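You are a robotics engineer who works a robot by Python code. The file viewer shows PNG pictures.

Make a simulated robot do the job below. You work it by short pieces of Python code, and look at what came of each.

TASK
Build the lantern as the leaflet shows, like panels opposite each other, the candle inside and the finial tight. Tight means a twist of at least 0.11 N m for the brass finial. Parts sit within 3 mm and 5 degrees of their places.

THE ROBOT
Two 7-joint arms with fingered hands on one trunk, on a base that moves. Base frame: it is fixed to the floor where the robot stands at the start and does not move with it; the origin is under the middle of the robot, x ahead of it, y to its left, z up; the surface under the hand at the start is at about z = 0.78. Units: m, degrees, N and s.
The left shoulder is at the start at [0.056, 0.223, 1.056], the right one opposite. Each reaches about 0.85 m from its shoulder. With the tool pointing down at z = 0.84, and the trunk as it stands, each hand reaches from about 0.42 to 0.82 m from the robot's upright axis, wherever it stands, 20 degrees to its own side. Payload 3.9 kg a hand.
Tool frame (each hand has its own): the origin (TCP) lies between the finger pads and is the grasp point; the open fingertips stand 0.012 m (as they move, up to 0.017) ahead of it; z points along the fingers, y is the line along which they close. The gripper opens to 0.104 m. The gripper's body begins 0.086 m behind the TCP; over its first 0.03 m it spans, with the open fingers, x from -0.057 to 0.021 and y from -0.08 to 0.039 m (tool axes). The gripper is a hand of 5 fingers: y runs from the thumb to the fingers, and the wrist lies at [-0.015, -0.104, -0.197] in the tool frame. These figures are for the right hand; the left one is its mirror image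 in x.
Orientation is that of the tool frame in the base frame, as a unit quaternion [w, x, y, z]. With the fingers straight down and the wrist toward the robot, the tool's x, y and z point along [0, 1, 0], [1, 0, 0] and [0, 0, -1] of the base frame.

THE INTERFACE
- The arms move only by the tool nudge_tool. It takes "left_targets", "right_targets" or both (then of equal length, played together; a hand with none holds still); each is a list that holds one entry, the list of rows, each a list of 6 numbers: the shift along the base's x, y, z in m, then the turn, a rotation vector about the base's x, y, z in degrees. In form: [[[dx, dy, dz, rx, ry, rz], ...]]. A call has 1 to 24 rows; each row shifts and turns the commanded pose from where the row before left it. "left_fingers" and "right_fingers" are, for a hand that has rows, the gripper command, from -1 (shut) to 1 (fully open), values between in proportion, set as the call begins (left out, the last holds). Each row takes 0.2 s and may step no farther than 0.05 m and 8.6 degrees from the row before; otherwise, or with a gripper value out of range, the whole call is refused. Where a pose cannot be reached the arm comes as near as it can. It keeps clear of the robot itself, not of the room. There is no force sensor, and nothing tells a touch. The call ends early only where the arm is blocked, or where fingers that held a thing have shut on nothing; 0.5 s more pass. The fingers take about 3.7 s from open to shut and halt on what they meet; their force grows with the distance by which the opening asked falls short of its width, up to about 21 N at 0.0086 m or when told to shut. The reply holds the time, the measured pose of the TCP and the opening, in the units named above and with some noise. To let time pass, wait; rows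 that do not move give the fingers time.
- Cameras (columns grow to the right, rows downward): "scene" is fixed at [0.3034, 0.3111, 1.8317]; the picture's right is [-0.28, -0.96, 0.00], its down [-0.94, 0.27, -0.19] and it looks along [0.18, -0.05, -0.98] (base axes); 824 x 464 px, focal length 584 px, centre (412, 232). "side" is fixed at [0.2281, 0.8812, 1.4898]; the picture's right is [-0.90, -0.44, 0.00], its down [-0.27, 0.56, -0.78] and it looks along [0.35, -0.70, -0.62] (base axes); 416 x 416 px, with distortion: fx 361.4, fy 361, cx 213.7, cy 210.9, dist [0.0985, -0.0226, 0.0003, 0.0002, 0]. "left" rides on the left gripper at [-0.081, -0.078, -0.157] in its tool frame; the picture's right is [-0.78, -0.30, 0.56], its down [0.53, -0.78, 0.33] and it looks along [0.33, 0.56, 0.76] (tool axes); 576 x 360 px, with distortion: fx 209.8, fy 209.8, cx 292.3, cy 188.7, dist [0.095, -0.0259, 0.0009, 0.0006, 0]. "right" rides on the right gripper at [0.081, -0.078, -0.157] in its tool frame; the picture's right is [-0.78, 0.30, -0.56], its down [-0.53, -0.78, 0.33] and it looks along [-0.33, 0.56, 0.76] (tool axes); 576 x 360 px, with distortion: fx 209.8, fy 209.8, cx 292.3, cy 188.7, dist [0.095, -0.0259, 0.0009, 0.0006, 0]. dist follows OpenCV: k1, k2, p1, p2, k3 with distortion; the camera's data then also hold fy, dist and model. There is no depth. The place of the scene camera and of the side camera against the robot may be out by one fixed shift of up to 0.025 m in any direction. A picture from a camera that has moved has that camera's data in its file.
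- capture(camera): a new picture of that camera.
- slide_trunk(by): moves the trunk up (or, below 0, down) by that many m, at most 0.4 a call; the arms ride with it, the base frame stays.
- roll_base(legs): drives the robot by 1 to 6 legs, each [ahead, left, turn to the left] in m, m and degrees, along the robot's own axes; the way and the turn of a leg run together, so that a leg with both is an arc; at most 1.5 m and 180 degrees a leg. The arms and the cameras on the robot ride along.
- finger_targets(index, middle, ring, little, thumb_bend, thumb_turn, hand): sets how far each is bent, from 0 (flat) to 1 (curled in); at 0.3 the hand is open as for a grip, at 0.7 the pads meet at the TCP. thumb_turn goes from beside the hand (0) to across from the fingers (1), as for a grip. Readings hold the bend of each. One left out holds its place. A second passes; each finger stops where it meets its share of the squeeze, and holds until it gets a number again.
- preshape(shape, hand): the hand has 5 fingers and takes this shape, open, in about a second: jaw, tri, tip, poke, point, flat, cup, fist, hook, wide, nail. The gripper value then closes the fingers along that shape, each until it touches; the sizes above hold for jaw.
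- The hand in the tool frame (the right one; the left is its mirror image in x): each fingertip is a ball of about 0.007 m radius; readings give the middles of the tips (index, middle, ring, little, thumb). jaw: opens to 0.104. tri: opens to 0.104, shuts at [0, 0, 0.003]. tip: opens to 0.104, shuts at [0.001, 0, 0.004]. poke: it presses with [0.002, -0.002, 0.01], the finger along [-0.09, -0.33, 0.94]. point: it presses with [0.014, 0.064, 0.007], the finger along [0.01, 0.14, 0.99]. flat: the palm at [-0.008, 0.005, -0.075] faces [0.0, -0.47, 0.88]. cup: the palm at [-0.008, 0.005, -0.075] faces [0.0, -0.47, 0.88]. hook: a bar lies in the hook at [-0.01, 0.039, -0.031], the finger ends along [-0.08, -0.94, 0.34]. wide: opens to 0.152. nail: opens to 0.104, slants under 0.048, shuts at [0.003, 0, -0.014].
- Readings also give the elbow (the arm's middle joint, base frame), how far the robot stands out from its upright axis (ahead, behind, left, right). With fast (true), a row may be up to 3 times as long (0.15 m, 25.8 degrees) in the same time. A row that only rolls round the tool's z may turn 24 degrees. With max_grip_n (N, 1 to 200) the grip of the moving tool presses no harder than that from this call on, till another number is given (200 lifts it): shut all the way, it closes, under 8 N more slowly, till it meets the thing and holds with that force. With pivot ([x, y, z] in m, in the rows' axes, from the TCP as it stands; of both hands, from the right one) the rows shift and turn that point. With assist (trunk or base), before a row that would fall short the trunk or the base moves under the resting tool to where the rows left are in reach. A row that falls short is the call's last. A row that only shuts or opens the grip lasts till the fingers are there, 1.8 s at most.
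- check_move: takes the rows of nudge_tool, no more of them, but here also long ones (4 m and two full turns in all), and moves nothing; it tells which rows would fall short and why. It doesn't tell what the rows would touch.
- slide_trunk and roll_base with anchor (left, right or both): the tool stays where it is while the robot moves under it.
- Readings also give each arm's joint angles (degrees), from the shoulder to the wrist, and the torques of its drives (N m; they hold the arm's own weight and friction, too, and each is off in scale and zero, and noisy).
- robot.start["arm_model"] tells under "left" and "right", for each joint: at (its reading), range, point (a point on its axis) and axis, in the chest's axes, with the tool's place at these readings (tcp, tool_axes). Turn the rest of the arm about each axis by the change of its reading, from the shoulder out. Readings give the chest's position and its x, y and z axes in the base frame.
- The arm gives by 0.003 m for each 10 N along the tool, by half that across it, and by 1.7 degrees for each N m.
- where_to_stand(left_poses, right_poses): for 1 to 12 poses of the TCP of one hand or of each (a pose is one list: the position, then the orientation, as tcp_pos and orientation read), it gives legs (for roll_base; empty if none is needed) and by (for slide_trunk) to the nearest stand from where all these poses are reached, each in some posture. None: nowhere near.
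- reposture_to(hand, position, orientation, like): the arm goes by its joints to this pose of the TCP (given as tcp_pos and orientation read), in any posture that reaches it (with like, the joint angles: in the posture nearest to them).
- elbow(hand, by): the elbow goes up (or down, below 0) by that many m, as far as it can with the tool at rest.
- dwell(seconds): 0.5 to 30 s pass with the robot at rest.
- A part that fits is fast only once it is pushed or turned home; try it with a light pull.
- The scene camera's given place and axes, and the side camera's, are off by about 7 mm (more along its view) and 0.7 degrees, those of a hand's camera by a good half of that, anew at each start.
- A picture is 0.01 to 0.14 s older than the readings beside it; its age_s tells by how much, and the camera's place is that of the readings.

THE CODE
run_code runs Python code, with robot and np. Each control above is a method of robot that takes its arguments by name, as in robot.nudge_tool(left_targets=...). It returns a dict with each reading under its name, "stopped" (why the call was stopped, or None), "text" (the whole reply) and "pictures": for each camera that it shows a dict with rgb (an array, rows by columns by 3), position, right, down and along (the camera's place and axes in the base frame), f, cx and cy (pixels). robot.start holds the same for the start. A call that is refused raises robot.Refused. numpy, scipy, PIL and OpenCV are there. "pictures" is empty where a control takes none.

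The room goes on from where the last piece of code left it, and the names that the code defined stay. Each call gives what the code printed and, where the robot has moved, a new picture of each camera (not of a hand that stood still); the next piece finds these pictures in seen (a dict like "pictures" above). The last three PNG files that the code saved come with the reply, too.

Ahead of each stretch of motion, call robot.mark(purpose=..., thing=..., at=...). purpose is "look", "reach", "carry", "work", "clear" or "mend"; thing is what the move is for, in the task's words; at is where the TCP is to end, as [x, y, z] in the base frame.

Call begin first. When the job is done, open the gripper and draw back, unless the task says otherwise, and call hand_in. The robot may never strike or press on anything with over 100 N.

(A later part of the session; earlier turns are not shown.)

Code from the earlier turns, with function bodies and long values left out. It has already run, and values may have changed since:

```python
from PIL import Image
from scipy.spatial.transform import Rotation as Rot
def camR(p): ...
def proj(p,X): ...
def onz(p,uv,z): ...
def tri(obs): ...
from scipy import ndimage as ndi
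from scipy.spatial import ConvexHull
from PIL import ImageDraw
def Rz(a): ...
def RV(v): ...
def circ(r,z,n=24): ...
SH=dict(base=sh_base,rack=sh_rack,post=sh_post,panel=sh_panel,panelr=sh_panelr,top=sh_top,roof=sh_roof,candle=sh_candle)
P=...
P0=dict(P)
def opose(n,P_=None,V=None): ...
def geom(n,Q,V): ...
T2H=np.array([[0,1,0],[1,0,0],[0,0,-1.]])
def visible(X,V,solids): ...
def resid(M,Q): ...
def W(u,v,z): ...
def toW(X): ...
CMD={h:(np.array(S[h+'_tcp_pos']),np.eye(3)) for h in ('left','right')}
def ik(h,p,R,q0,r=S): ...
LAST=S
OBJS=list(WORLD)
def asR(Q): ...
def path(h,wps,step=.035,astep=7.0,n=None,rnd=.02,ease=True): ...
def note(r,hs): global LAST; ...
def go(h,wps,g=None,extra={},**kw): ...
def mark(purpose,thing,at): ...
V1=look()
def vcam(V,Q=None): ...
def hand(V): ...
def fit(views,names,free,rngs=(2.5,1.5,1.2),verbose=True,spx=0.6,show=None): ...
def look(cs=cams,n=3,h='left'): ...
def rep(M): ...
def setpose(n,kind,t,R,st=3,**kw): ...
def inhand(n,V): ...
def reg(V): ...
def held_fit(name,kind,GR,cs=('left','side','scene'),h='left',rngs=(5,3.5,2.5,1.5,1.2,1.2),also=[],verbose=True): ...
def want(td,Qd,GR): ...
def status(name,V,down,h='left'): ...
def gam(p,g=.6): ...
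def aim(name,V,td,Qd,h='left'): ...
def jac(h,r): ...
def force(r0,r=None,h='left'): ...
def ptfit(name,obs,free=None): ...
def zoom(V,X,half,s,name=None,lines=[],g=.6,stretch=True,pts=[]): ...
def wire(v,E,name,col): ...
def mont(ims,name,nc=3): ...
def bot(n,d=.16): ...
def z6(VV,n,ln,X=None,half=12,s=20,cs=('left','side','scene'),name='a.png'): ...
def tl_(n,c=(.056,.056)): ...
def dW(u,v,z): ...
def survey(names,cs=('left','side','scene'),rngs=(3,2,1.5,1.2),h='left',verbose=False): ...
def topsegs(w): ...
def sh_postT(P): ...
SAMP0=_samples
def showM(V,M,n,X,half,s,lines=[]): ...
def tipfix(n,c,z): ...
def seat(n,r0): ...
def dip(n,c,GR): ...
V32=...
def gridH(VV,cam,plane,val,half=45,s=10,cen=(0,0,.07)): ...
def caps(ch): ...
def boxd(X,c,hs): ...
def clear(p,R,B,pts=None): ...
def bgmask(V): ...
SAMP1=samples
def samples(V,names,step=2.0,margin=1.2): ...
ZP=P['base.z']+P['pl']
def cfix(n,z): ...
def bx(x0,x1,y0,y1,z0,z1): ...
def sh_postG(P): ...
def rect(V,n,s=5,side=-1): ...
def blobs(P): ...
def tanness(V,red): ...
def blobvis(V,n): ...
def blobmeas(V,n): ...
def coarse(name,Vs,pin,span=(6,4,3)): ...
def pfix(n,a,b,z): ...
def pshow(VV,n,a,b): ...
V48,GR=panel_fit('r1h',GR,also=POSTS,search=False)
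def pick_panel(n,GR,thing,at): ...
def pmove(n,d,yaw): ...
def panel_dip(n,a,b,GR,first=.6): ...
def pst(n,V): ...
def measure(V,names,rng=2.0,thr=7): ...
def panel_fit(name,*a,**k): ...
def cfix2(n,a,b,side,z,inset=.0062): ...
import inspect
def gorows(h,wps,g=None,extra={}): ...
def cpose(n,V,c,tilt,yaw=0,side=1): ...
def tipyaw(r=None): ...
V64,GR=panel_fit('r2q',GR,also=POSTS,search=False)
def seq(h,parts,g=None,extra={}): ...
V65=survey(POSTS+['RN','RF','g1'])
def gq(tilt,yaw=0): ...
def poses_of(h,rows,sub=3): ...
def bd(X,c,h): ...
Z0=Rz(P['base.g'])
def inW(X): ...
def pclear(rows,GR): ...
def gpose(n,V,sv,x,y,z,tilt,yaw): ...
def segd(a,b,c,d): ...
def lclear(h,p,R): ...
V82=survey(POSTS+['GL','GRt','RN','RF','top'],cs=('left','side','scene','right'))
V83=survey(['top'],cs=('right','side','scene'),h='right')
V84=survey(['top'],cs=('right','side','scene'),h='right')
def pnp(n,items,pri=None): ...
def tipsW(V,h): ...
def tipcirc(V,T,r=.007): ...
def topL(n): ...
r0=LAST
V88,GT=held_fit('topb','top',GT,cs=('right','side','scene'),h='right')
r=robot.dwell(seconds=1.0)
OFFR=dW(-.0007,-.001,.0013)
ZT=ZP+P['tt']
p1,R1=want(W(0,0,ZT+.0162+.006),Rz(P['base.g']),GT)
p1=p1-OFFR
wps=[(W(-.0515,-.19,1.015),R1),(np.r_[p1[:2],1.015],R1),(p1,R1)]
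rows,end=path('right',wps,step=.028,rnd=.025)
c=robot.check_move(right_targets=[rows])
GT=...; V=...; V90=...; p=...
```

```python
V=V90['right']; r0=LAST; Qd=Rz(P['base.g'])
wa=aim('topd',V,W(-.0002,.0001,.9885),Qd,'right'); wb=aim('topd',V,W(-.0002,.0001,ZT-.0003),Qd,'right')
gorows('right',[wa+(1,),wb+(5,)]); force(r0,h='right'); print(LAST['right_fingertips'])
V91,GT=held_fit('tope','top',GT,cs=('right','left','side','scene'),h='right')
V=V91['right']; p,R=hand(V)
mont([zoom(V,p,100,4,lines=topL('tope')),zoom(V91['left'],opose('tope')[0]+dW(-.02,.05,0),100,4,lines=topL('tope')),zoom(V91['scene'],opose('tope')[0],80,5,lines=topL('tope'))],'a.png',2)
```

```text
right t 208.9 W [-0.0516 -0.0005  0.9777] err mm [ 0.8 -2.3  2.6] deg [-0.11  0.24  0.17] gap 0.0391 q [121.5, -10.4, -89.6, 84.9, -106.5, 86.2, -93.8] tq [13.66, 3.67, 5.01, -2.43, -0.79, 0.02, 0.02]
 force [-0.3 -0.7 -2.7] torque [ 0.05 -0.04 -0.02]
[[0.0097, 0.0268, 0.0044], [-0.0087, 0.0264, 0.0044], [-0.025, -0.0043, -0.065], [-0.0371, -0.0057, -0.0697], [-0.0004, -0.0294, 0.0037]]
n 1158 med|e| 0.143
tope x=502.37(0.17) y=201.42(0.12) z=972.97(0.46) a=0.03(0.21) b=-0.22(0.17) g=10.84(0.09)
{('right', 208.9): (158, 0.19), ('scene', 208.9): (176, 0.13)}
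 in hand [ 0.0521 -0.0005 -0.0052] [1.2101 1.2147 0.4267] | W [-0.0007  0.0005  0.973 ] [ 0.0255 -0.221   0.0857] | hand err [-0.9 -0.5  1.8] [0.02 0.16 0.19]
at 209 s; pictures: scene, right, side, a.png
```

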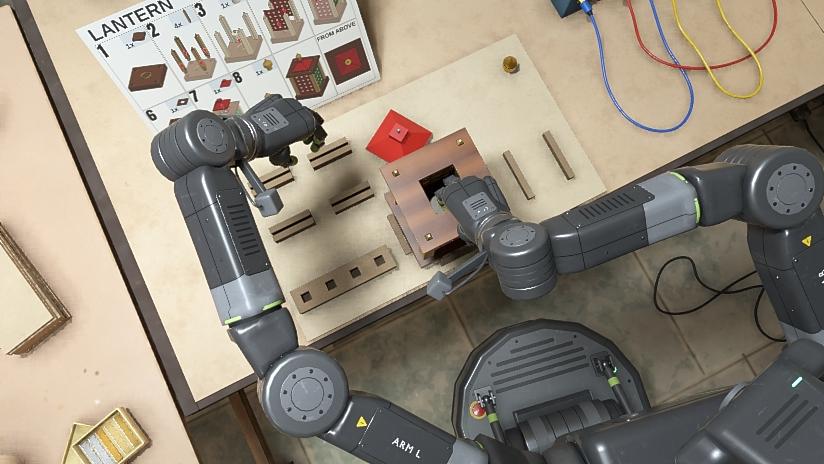

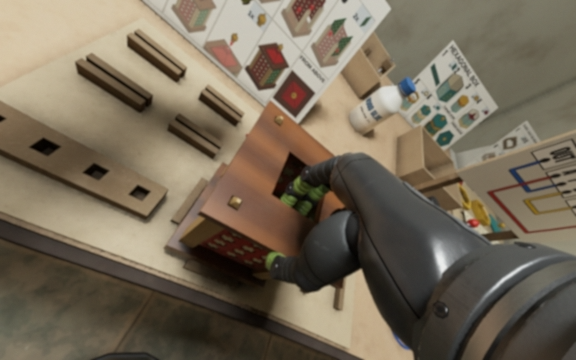

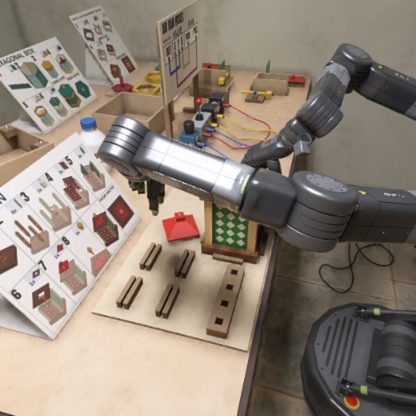

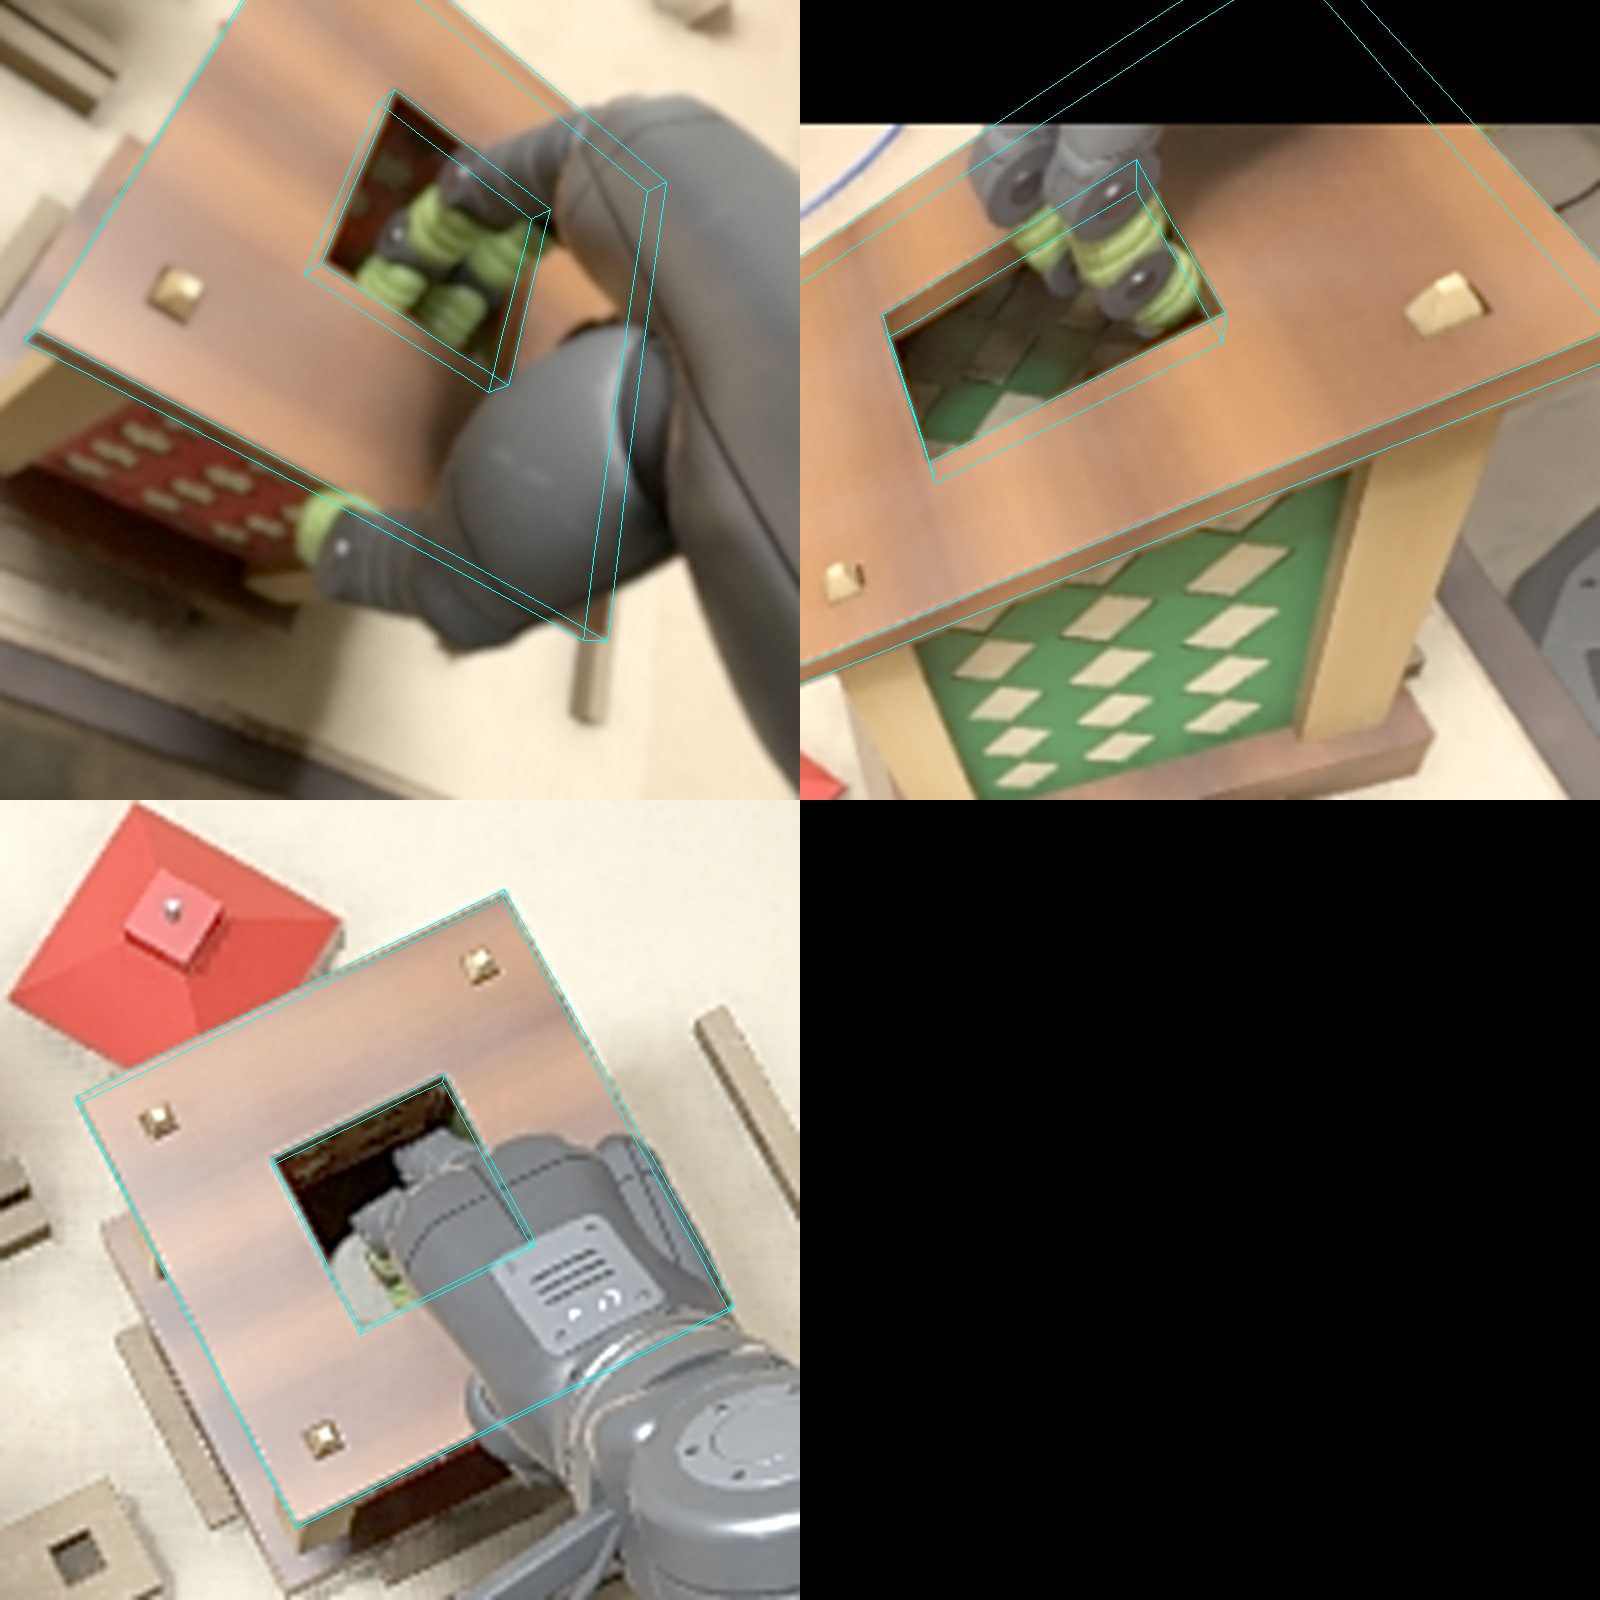

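```python
mark('work','top plate',CMD['right'][0]+[0,0,-.0022])
gorows('right',[(CMD['right'][0]+dW(.0003,-.0002,-.0022),None,2)]); force(r0,h='right'); print(LAST['right_fingertips'])
V92,GT=held_fit('topf','top',GT,cs=('right','left','side','scene'),h='right')
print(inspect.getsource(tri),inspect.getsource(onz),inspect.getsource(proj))
F0=np.array([.746,-.009,.806])
FV=[V64['left'],V48['left'],V32['left'],V83['right'],V84['right'],V1['right'],V82['left'],V65['side'],V92['scene']]
ims=[]
for V in FV:
    c=vcam(V); d=np.linalg.norm(c['position']-F0); hf=int(round(.036*c['f']/d)); ims.append(zoom(V,F0,hf,int(520/(2*hf))).resize((520,520),Image.BICUBIC)); print(V['cam'],hf,round(d,3))
mont(ims,'a.png',3)
```

```text
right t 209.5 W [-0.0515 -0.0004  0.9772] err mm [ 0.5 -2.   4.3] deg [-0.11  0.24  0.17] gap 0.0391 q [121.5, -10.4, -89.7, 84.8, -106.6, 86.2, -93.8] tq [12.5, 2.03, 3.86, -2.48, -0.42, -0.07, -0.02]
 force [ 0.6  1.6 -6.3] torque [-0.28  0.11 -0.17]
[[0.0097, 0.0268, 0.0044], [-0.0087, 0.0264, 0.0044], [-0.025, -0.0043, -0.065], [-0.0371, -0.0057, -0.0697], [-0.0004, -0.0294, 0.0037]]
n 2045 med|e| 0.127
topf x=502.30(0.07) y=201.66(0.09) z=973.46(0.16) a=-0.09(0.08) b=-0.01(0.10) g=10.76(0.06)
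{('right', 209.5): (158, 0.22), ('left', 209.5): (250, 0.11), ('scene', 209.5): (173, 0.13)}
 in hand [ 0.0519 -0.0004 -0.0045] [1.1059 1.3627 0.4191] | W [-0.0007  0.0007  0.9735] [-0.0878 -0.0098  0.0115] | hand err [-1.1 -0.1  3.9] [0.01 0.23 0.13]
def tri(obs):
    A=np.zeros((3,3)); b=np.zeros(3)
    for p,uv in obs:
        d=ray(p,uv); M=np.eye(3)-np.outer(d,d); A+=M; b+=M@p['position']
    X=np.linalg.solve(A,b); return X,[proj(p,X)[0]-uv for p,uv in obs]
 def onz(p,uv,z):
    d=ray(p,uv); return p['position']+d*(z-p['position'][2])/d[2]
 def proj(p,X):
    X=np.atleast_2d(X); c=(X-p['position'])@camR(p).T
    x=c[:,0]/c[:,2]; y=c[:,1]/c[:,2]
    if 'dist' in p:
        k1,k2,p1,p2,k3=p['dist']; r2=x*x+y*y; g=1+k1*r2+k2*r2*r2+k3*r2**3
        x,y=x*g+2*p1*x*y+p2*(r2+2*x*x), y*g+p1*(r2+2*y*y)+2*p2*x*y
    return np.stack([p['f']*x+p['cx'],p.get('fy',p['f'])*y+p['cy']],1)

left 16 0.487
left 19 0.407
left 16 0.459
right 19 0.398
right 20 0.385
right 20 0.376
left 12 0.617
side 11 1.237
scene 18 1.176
at 209 s; pictures: scene, side, a.png
```

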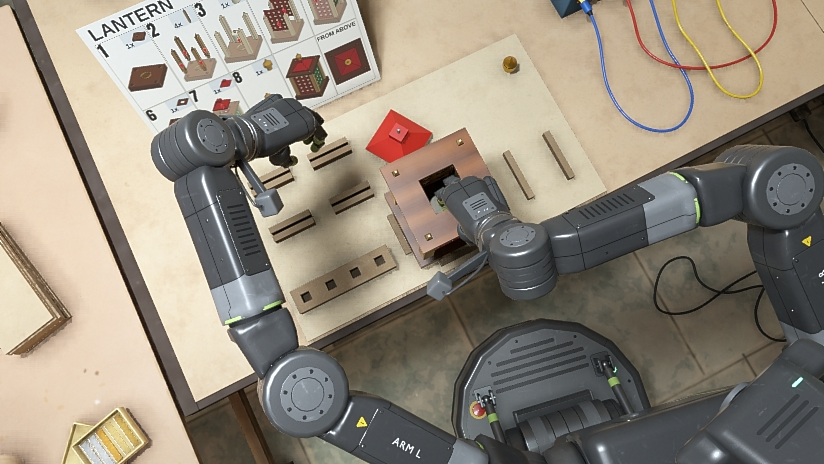

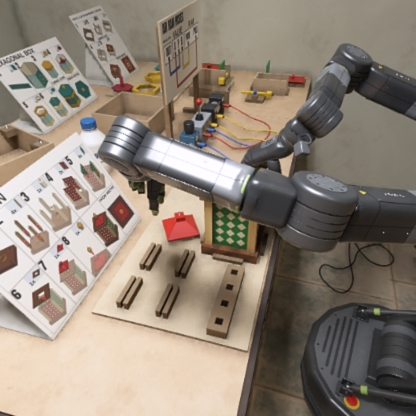

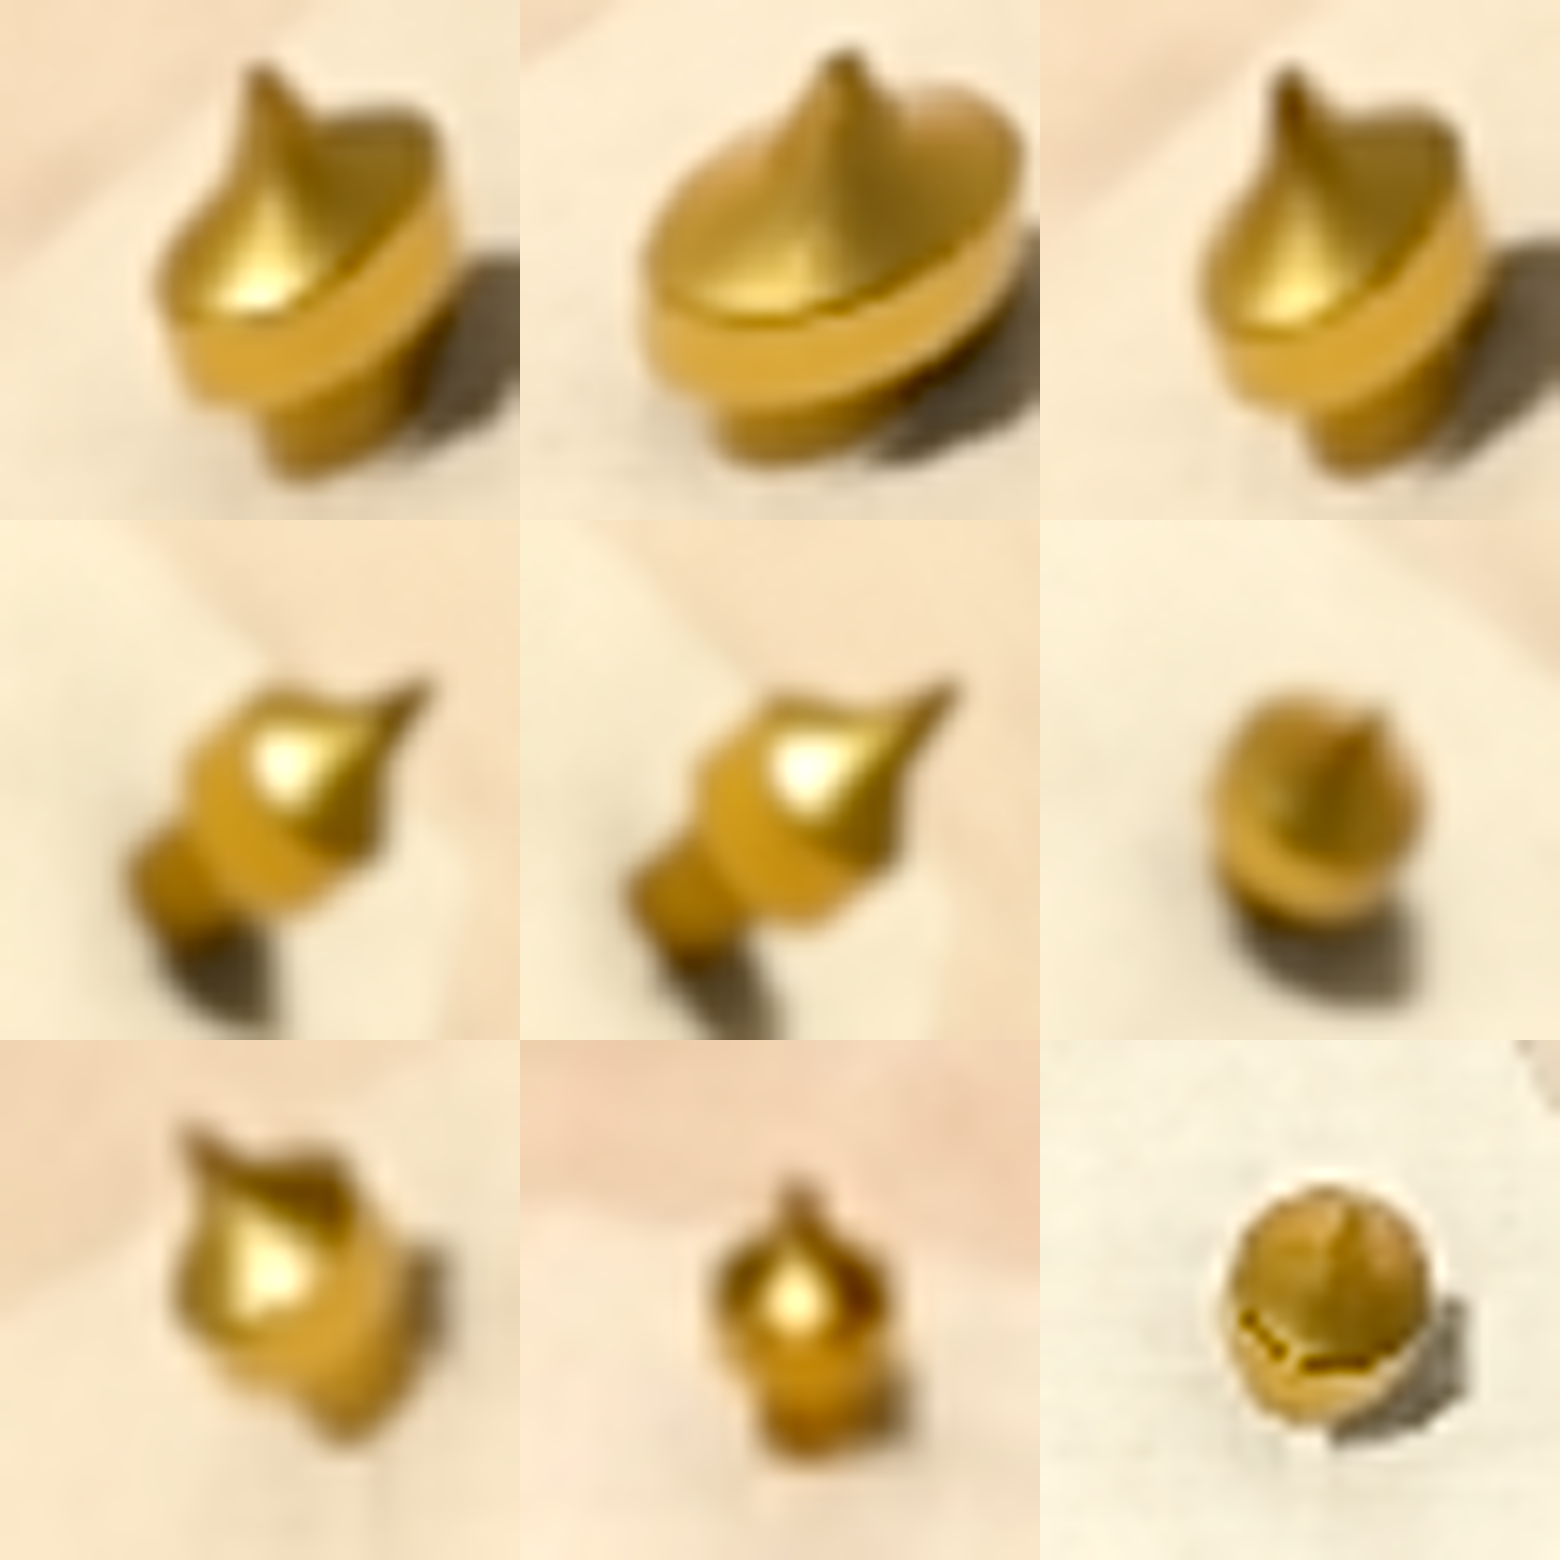

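```python
P['tt']=P0['tt']=.010; ZT=ZP+P['tt']
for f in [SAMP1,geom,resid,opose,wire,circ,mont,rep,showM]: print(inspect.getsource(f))
print(list(SH.keys())); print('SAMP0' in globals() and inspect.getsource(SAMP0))
```

```text
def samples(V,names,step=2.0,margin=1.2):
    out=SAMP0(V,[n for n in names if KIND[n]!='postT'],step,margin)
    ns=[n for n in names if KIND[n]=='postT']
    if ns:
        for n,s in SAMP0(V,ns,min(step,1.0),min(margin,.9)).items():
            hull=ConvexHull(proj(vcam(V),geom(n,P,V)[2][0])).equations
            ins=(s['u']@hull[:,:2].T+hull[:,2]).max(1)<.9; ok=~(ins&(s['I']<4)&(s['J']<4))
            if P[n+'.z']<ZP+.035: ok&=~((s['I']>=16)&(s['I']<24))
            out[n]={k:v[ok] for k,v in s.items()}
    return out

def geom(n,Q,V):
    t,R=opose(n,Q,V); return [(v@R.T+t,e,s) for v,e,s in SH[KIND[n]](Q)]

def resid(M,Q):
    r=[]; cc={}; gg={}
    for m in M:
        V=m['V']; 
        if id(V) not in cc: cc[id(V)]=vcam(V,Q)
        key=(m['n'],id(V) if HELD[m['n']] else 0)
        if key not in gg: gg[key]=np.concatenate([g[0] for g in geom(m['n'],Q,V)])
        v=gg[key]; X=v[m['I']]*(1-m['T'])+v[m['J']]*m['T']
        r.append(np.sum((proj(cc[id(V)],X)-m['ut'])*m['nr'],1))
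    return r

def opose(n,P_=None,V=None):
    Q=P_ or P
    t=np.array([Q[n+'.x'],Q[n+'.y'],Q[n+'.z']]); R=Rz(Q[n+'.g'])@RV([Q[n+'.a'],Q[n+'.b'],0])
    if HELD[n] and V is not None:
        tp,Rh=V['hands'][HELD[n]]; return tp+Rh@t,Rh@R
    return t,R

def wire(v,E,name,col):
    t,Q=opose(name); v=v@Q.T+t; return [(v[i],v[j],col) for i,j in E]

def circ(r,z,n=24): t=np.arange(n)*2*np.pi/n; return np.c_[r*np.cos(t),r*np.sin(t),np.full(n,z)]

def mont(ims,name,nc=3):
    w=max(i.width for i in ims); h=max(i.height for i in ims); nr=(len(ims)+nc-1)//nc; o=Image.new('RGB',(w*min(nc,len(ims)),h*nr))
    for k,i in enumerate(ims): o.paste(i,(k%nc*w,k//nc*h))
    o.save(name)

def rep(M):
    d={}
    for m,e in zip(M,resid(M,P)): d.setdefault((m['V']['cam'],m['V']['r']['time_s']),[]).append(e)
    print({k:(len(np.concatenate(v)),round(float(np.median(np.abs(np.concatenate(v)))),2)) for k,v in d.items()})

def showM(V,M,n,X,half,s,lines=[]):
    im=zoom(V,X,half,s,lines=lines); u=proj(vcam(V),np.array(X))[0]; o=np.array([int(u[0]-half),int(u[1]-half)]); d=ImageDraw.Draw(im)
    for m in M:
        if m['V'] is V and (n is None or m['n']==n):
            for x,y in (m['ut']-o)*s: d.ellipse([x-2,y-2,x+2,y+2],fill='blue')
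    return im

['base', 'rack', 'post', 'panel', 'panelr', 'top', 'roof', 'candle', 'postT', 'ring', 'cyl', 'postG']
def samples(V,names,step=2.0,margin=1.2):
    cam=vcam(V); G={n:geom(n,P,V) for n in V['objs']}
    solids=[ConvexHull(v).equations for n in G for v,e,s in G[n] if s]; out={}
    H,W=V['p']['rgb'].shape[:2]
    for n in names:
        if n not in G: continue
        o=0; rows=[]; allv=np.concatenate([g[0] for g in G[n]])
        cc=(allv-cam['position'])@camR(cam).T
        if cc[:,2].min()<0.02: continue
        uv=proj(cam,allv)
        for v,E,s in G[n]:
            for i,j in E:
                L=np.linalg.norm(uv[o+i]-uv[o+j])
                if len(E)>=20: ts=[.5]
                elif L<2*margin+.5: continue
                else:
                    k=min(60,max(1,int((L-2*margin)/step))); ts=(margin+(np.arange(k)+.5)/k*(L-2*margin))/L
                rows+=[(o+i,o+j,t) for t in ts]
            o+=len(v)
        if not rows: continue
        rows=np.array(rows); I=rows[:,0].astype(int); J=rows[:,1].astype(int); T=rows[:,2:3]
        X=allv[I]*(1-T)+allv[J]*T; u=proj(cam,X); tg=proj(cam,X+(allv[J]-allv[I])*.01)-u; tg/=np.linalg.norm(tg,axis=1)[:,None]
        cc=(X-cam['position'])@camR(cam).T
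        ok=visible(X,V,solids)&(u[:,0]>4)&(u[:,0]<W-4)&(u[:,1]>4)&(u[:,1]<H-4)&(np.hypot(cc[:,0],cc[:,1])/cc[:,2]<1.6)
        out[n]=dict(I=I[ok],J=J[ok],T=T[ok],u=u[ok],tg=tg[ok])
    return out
at 209 s; pictures: none, as the robot has not moved
```

```python
FD=np.array([.009,.013,.015,.025,.005,.035,.0008,.047])  # rs,z1,rb,z2,rc,z3,rt,z4
NA=48
def finv(D): return np.concatenate([circ(r,z,NA) for r,z in ((D[0],0),(D[0],D[1]),(D[2],D[1]),(D[2],D[3]),(D[4],D[5]),(D[6],D[7]))])
PIECES=[(0,1),(2,3),(3,4),(4,5)]
def finsamp(V,t,Q,D,occl=True,rim=True):
    cam=vcam(V); v=finv(D)@Q.T+t; uv=proj(cam,v); H=[]; rows=[]
    for a,b in PIECES:
        idx=np.r_[a*NA:(a+1)*NA,b*NA:(b+1)*NA]; h=ConvexHull(uv[idx]); H.append((h.equations,idx[h.vertices]))
    for k,(eq,ix) in enumerate(H):
        s=0
        for i,j in zip(ix,np.roll(ix,-1)):
            L=np.linalg.norm(uv[j]-uv[i])
            while s<L:
                u=uv[i]+(uv[j]-uv[i])*s/L
                if all((u@e[:,:2].T+e[:,2]).max()>(-.02 if abs(m-k)==1 and min(m,k)>0 else .8) for m,(e,_) in enumerate(H) if m!=k and not(m==0 and k==1)): rows.append((i,j,s/L,k))
                s+=1.0
            s-=L
    if rim:
        d=Q.T@(cam['position']-t); a0=np.arctan2(d[1],d[0])
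        for a in range(0,NA,1):
            if np.cos((a+.5)*2*np.pi/NA-a0)>.5: rows.append((3*NA+a,3*NA+(a+1)%NA,.5,9))
    rows=np.array(rows); I=rows[:,0].astype(int); J=rows[:,1].astype(int); T=rows[:,2:3]; X=v[I]*(1-T)+v[J]*T; u=proj(cam,X); tg=uv[J]-uv[I]; tg/=np.linalg.norm(tg,axis=1)[:,None]
    ok=finvis(X,V) if occl else np.ones(len(X),bool)
    return dict(I=I[ok],J=J[ok],T=T[ok],u=u[ok],tg=tg[ok],k=rows[ok,3])
def finvis(X,V): return visible(X,V,[])
def finmeas(V,s,rng,thr=6):
    a=V['p'].get('fl',V['p']['rgb']).astype(float); u,tg=s['u'],s['tg']; nr=np.c_[-tg[:,1],tg[:,0]]; ds=np.arange(-rng-1,rng+1.01,.25); pr=0
    for w in (-.5,0,.5):
        q=u[:,None]+nr[:,None]*ds[None,:,None]+tg[:,None]*w
        pr=pr+np.stack([ndi.map_coordinates(a[...,c],[q[...,1]-.5,q[...,0]-.5],order=1,mode='nearest') for c in range(3)],-1)/3
    g=np.linalg.norm(ndi.gaussian_filter1d(pr,1.8,axis=1,order=1,mode='nearest'),axis=2)*4
    pk=(g[:,1:-1]>=g[:,:-2])&(g[:,1:-1]>g[:,2:])&(np.abs(ds[1:-1])<=rng)
    scr=np.where(pk,np.sqrt(g[:,1:-1])*np.exp(-.5*(ds[1:-1]/(rng*.7))**2)*(g[:,1:-1]>thr),0); k=scr.argmax(1)+1; ar=np.arange(len(k))
    a_,b,c=g[ar,k-1],g[ar,k],g[ar,k+1]; off=ds[k]+.25*.5*(a_-c)/(a_-2*b+c-1e-9); ok=scr.max(1)>0
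    return dict(V=V,n='fin',cam=vcam(V),I=s['I'][ok],J=s['J'][ok],T=s['T'][ok],nr=nr[ok],ut=(u+nr*off[:,None])[ok],w=np.clip(b[ok]/30,.3,1))
def finfit(Vs,t,Q,D,sp=.004,st=.05,sd=1e-6,rngs=(2.5,2,1.5,1.2,1.2),verbose=True):
    sg=np.r_[np.ones(3)*sp,st,st,np.ones(8)*sd]; x=np.zeros(13); un=lambda x:(t+x[:3]*sg[:3],RV(np.r_[x[3:5]*st,0])@Q,D+x[5:]*sg[5:])
    for rng in rngs:
        M=[]
        for V in Vs:
            s=finsamp(V,*un(x))
            if len(s['u']): M.append(finmeas(V,s,rng))
        def res(x):
            a,B,d=un(x); v=finv(d)@B.T+a; return [np.sum((proj(m['cam'],v[m['I']]*(1-m['T'])+v[m['J']]*m['T'])-m['ut'])*m['nr'],1) for m in M]
        w0=np.concatenate([m['w'] for m in M]); r=np.concatenate(res(x)); J=np.stack([(np.concatenate(res(x+np.eye(13)[j]*1e-3))-r)/1e-3 for j in range(13)],1); d=np.zeros(13)
        for it in range(12):
            e=r+J@d; c=max(.35,rng*.6*.7**it); w=w0/(1+(e/c)**2)/.7**2; A=J.T@(J*w[:,None])+np.eye(13); d=-np.linalg.solve(A,J.T@(w*r)+x)
        x=x+d
    s_=np.sqrt(np.diag(np.linalg.inv(A)))*sg; a,B,d=un(x)
    if verbose: print('fin W',toW(a),'sd',np.round(s_[:3]*1000,2),'tilt',np.round(Z0.T@np.cross([0,0,1],B[:,2])*57.3,2)[:2],np.round(s_[3:5],2),[(m['V']['cam'],len(e),round(float(np.median(np.abs(e))),2)) for m,e in zip(M,res(x)) if len(e)])
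    return a,B,d,M
def finshow(Vs,t,Q,D,M=[],name='a.png',nc=3,sz=520,w=.036,lines=[]):
    ims=[]
    for V in Vs:
        c=vcam(V); X=t+Q@[0,0,.02]; hf=int(round(w*c['f']/((X-c['position'])@camR(c)[2]))); s=max(1,int(sz/(2*hf))); im=zoom(V,X,hf,s,lines=lines); u=proj(c,X)[0]; o=np.array([int(u[0]-hf),int(u[1]-hf)]); d=ImageDraw.Draw(im)
        for x,y in (finsamp(V,t,Q,D,occl=False)['u']-o)*s: d.ellipse([x-1.5,y-1.5,x+1.5,y+1.5],fill='cyan')
        for m in M:
            if m['V'] is V:
                for x,y in (m['ut']-o)*s: d.ellipse([x-1.5,y-1.5,x+1.5,y+1.5],fill='blue')
        ims.append(im)
    mont(ims,name,nc)
tf,Qf,FD,M=finfit(FV,np.array([.7455,-.0175,.7853]),np.eye(3),FD,sd=.003,rngs=(3,3,2.5,2,1.5,1.2,1.2,1.2)); print(tf,np.round(FD*1000,1))
finshow(FV,tf,Qf,FD,M)
```

```text
fin W [ 0.1983 -0.2545  0.7845] sd [0.2  0.09 0.36] tilt [-0.  0.] [0.05 0.05] [('left', 109, 0.15), ('left', 148, 0.2), ('left', 110, 0.27), ('right', 97, 0.33), ('right', 104, 0.19), ('right', 93, 0.25), ('left', 70, 0.26), ('side', 53, 0.27), ('scene', 87, 0.23)]
[ 0.7454 -0.012   0.7845] [ 7.5 15.2 12.9 26.4  4.5 34.2 -1.3 43.3]
at 209 s; pictures: a.png
```

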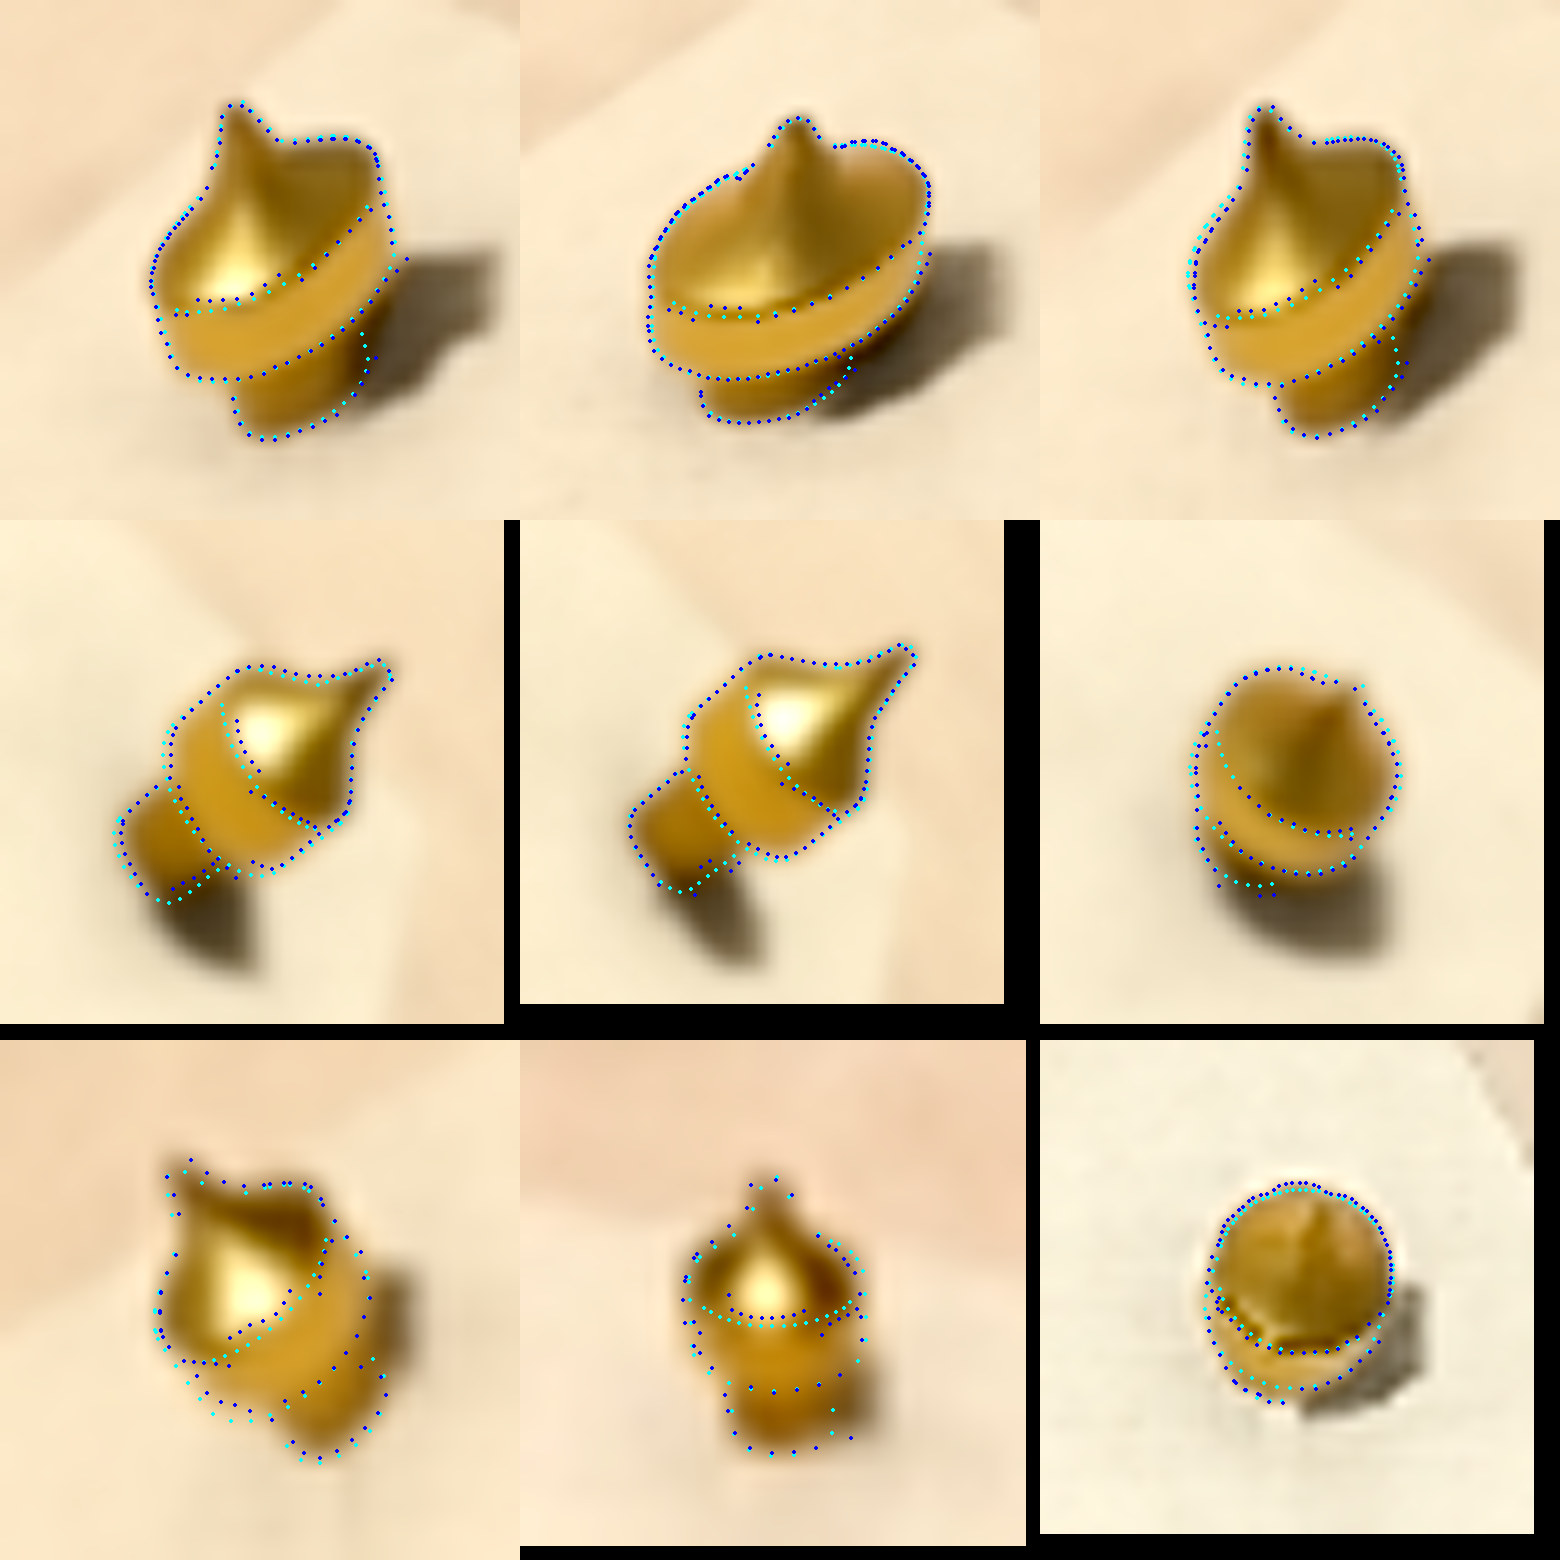

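```python
FD[6]=.0012
c=vcam(V92['scene'])
for uv in [(654,287),(700,253),(690,318),(770,341),(783,240),(546,320),(640,370),(651,420),(453,400)]: print(uv,np.round(onz(c,np.array(uv,float),0.0),3),np.round(onz(c,np.array(uv,float),0.25),3))
print('table edge',[toW(onz(c,np.array(uv,float),.78)) for uv in [(190,420),(400,305),(800,100)]])
def stand(dx,dy,dz=0,turn=0):
    r=dict(LAST); r['chest position']=Rz(turn)@np.array(LAST['chest position'])+[dx,dy,dz]; r['chest axes']=(Rz(turn)@np.array(LAST['chest axes']).T).T; return r
def yawrange(r,X,h='left',y0=-40,q0=[-40,131,59,89,144,-67,-51]):
    q1,e=ik(h,X,Rz(y0),np.array(q0,float),r); out=[]
    for s in (1,-1):
        q=q1; y=y0
        while abs(y-y0)<200:
            qn,e=ik(h,X,Rz(y+s*7.5),q,r)
            if e>1 or np.abs(qn-q).max()>30: break
            q=qn; y+=s*7.5
        out.append((y,np.round(q).astype(int).tolist()))
    return out
t,Q=opose('roof'); pb=t+[0,0,.045]
for dx,dy in [(0,0),(0,-.1),(.02,-.12),(.03,-.18),(.06,-.18),(.05,-.25)]:
    r=stand(dx,dy); print((dx,dy),'screw',yawrange(r,W(0,0,1.05)))
    print('   roof',[round(ik('left',pb,Rz(-47.1)@RV([a,b,0]),np.array([-60,135,59,46,145,-67,-66.]),r)[1],1) for a,b in((-8,0),(-12,4))],'finial',[round(ik('left',tf+[0,0,.029],Rz(y),np.array([-60,135,59,46,145,-67,-66.]),r)[1],1) for y in (30,0,-30,-60,-90)])
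```

```text
(654, 287) [ 0.25  -0.473  0.   ] [ 0.256 -0.366  0.25 ]
(700, 253) [ 0.312 -0.653  0.   ] [ 0.309 -0.521  0.25 ]
(690, 318) [ 0.128 -0.547  0.   ] [ 0.15 -0.43  0.25]
(770, 341) [-0.007 -0.761  0.   ] [ 0.034 -0.614  0.25 ]
(783, 240) [ 0.278 -0.925  0.   ] [ 0.279 -0.756  0.25 ]
(546, 320) [ 0.247 -0.112  0.   ] [ 0.253 -0.054  0.25 ]
(640, 370) [ 0.022 -0.342  0.   ] [ 0.059 -0.252  0.25 ]
(651, 420) [-0.126 -0.322  0.   ] [-0.069 -0.235  0.25 ]
(453, 400) [0.096 0.237 0.   ] [0.123 0.248 0.25 ]
table edge [array([-0.1285,  0.5536,  0.78  ]), array([-0.1152,  0.1382,  0.78  ]), array([-0.1113, -0.7318,  0.78  ])]
(0, 0) screw [(50.0, [-42, 145, 76, 103, 87, -107, 109]), (-122.5, [-49, 144, 69, 65, 151, -100, -89])]
   roof [np.float64(3.3), np.float64(14.8)] finial [np.float64(186.3), np.float64(166.5), np.float64(157.0), np.float64(161.0), np.float64(177.1)]
(0, -0.1) screw [(87.5, [-34, 145, 57, 92, 98, -112, 127]), (-130.0, [-45, 142, 56, 55, 153, -113, -110])]
   roof [np.float64(5.9), np.float64(13.7)] finial [np.float64(130.1), np.float64(109.6), np.float64(102.1), np.float64(111.2), np.float64(132.7)]
(0.02, -0.12) screw [(95.0, [-28, 145, 48, 93, 104, -110, 132]), (-137.5, [-36, 145, 36, 59, 161, -113, -124])]
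   roof [np.float64(0.0), np.float64(6.7)] finial [np.float64(109.1), np.float64(87.3), np.float64(79.5), np.float64(89.6), np.float64(112.7)]
(0.03, -0.18) screw [(117.5, [-26, 145, 37, 85, 111, -113, 140]), (-122.5, [-37, 135, 42, 57, 155, -113, -113])]
   roof [np.float64(6.0), np.float64(13.4)] finial [np.float64(74.9), np.float64(52.9), np.float64(47.5), np.float64(62.3), np.float64(88.9)]
(0.06, -0.18) screw [(125.0, [-21, 145, 32, 89, 117, -113, 148]), (-130.0, [-30, 134, 35, 66, 156, -113, -119])]
   roof [np.float64(0.0), np.float64(0.0)] finial [np.float64(59.5), np.float64(35.3), np.float64(27.9), np.float64(42.6), np.float64(69.9)]
(0.05, -0.25) screw [(132.5, [-22, 143, 25, 78, 114, -113, 142]), (-107.5, [-33, 126, 41, 54, 151, -113, -106])]
   roof [np.float64(14.0), np.float64(21.3)] finial [np.float64(34.7), np.float64(13.0), np.float64(12.6), np.float64(33.7), np.float64(63.7)]
at 209 s; pictures: none, as the robot has not moved
```

```python
def pq(p,R):
    q=Rot.from_matrix(asR(R)@T2H.T).as_quat(); return [float(x) for x in np.r_[p,q[3],q[:3]]]
print(pq(*CMD['left']),LAST['left_orientation'])
Rg=Rz(-47.1)@RV([-10,3,0]); pf=tf+[0,0,.029]; ps=W(0,0,1.05)
for nm,ps_ in [('roof',[pq(pb,Rg)]),('fin',[pq(pf,-20)]),('all',[pq(pb,Rg),pq(pf,-20),pq(ps,80),pq(ps,-110)])]:
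    r=robot.where_to_stand(left_poses=ps_); print(nm,r['text'])
for dx,dy in [(0,0),(.03,0),(.05,0),(.05,-.04),(.06,-.08)]:
    r=stand(dx,dy); print((dx,dy),'L',yawrange(r,ps),'R',yawrange(r,ps,'right',20,[115,-11,-86,84,-112,89,-95]))
    print('   roof',[round(ik('left',pb,Rz(-47.1)@RV([a,b,0]),np.array([-60,135,59,46,145,-67,-66.]),r)[1],1) for a,b in((-8,0),(-12,4))],'finial R',[round(ik('right',pf,Rz(y),np.array([100,25,-100,110,-130,74,-93.]),r)[1],1) for y in (0,30,60)])
for a,b in ((0,0),(-6,0),(-8,0),(-10,0),(-8,3),(-10,3),(-12,4)): print(a,b,round(1000*lclear('left',pb,Rz(-47.1)@RV([a,b,0]))))
```

```text
[0.6089281180886181, 0.39419260950221724, 1.01, 0.0, 0.9702957262759965, 0.24192189559966779, 0.0] [0.001, 0.97, 0.243, 0.002]
roof legs: [[0.075, 0.075, 0.0]]
by: 0.0
fin legs: [[0.15, 0.0, 0.0]]
by: 0.0
all legs: [[0.075, -0.075, 0.0]]
by: -0.1
(0, 0) L [(50.0, [-42, 145, 76, 103, 87, -107, 109]), (-122.5, [-49, 144, 69, 65, 151, -100, -89])] R [(57.5, [114, -7, -72, 65, -94, 75, -163]), (-2.5, [124, -19, -83, 59, -106, 95, -102])]
   roof [np.float64(3.3), np.float64(14.8)] finial R [np.float64(0.0), np.float64(12.0), np.float64(71.6)]
(0.03, 0) L [(57.5, [-42, 145, 78, 106, 91, -113, 119]), (-137.5, [-49, 144, 70, 70, 151, -107, -98])] R [(65.0, [112, -6, -70, 71, -93, 76, -166]), (-10.0, [126, -20, -82, 62, -105, 101, -91])]
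   roof [np.float64(0.0), np.float64(0.0)] finial R [np.float64(0.0), np.float64(0.0), np.float64(60.7)]
(0.05, 0) L [(57.5, [-35, 145, 72, 110, 97, -108, 121]), (-152.5, [-50, 145, 73, 73, 149, -113, -106])] R [(65.0, [112, -5, -69, 75, -94, 77, -162]), (-10.0, [126, -20, -81, 66, -105, 103, -88])]
   roof [np.float64(0.0), np.float64(0.0)] finial R [np.float64(0.0), np.float64(0.0), np.float64(53.8)]
(0.05, -0.04) L [(72.5, [-29, 145, 61, 107, 102, -109, 128]), (-152.5, [-42, 144, 58, 72, 154, -113, -117])] R [(65.0, [114, -12, -71, 66, -93, 75, -164]), (12.5, [125, -20, -80, 65, -104, 90, -107])]
   roof [np.float64(0.0), np.float64(0.0)] finial R [np.float64(0.0), np.float64(0.0), np.float64(51.4)]
(0.06, -0.08) L [(95.0, [-27, 145, 53, 102, 109, -113, 142]), (-152.5, [-34, 143, 45, 73, 156, -113, -125])] R [(20, [133, -21, -90, 64, -91, 75, -111]), (20, [133, -21, -90, 64, -91, 75, -111])]
   roof [np.float64(0.0), np.float64(0.0)] finial R [np.float64(0.0), np.float64(0.0), np.float64(46.4)]
0 0 0
-6 0 8
-8 0 12
-10 0 15
-8 3 17
-10 3 21
-12 4 25
at 209 s; pictures: scene, side
```

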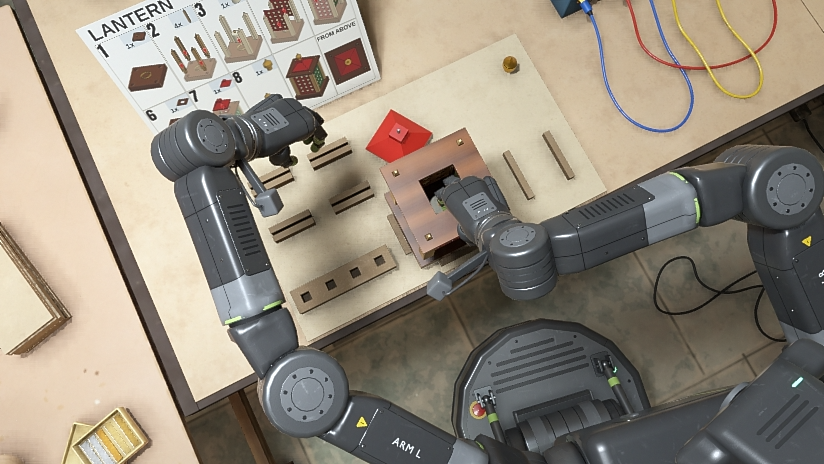

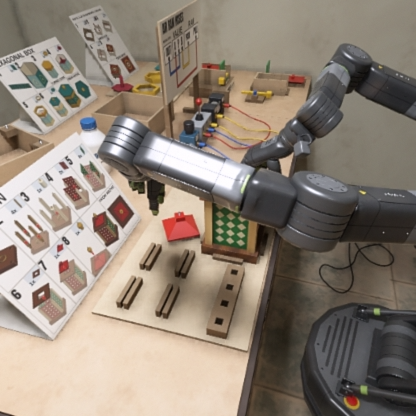

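```python
q0=np.array([-60,135,59,46,145,-67,-66.])
for dx,dy,tn in [(0,0,-25),(.03,-.05,-20),(.03,-.05,-28),(.04,-.08,-20),(.02,-.08,-25),(.05,-.1,-15),(.03,-.12,-20)]:
    r=stand(dx,dy,0,tn); print((dx,dy,tn),'L',yawrange(r,ps,y0=-20))
    a=ik('left',pb,Rg,q0,r); print('   roof',np.round(a[0]),round(a[1],1),'finial',[(y,round(ik('left',pf,Rz(y),q0,r)[1],1)) for y in (30,10,-10,-30,-50)],np.round(ik('left',pf,Rz(-20),q0,r)[0]))
```

```text
(0, 0, -25) L [(122.5, [-9, 145, 17, 96, 132, -112, 165]), (-192.5, [-12, 145, 8, 84, 154, -113, -163])]
   roof [-52. 100.  53.  80. 122. -56. -30.] 0.0 finial [(30, np.float64(28.5)), (10, np.float64(8.2)), (-10, np.float64(0.0)), (-30, np.float64(0.0)), (-50, np.float64(0.0))] [-60. 143.  45.  74.  86. -35.  51.]
(0.03, -0.05, -20) L [(130.0, [-7, 145, 14, 98, 133, -112, 167]), (-192.5, [-10, 145, 8, 88, 151, -113, -167])]
   roof [-52. 101.  53.  80. 124. -58. -35.] 0.0 finial [(30, np.float64(20.1)), (10, np.float64(0.0)), (-10, np.float64(0.0)), (-30, np.float64(0.0)), (-50, np.float64(0.0))] [-60. 140.  47.  82.  80. -36.  52.]
(0.03, -0.05, -28) L [(137.5, [4, 145, -3, 102, 137, -110, 169]), (-110.0, [82, 94, -37, 97, 135, -110, -58])]
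   roof [-58.  85.  68.  85. 114. -65. -31.] 0.0 finial [(30, np.float64(0.0)), (10, np.float64(0.0)), (-10, np.float64(0.0)), (-30, np.float64(0.0)), (-50, np.float64(0.0))] [-63. 123.  57.  90.  70. -45.  53.]
(0.04, -0.08, -20) L [(137.5, [-3, 145, 7, 98, 135, -111, 167]), (-87.5, [74, 91, -28, 99, 128, -102, -43])]
   roof [-53.  97.  56.  79. 123. -61. -37.] 0.0 finial [(30, np.float64(1.6)), (10, np.float64(0.0)), (-10, np.float64(0.0)), (-30, np.float64(0.0)), (-50, np.float64(0.0))] [-61. 133.  52.  86.  76. -39.  50.]
(0.02, -0.08, -25) L [(145.0, [0, 145, -4, 95, 138, -111, 169]), (-102.5, [68, 92, -23, 92, 131, -110, -57])]
   roof [-55.  92.  61.  76. 120. -65. -38.] 0.0 finial [(30, np.float64(0.0)), (10, np.float64(0.0)), (-10, np.float64(0.0)), (-30, np.float64(0.0)), (-50, np.float64(0.0))] [-63. 125.  56.  85.  75. -42.  46.]
(0.05, -0.1, -15) L [(137.5, [-7, 145, 13, 96, 133, -112, 166]), (-185.0, [-10, 145, 5, 86, 152, -113, -167])]
   roof [-53. 105.  51.  76. 130. -59. -42.] 0.0 finial [(30, np.float64(15.5)), (10, np.float64(0.0)), (-10, np.float64(0.0)), (-30, np.float64(0.0)), (-50, np.float64(0.0))] [-61. 139.  50.  84.  79. -36.  48.]
(0.03, -0.12, -20) L [(10.0, [-11, 84, 70, 124, 80, -113, 49]), (-177.5, [-6, 144, -8, 82, 154, -113, -168])]
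   roof [-54.  98.  55.  70. 127. -65. -46.] 0.0 finial [(30, np.float64(0.0)), (10, np.float64(0.0)), (-10, np.float64(0.0)), (-30, np.float64(0.0)), (-50, np.float64(0.0))] [-62. 128.  53.  84.  79. -38.  42.]
at 209 s; pictures: none, as the robot has not moved
```

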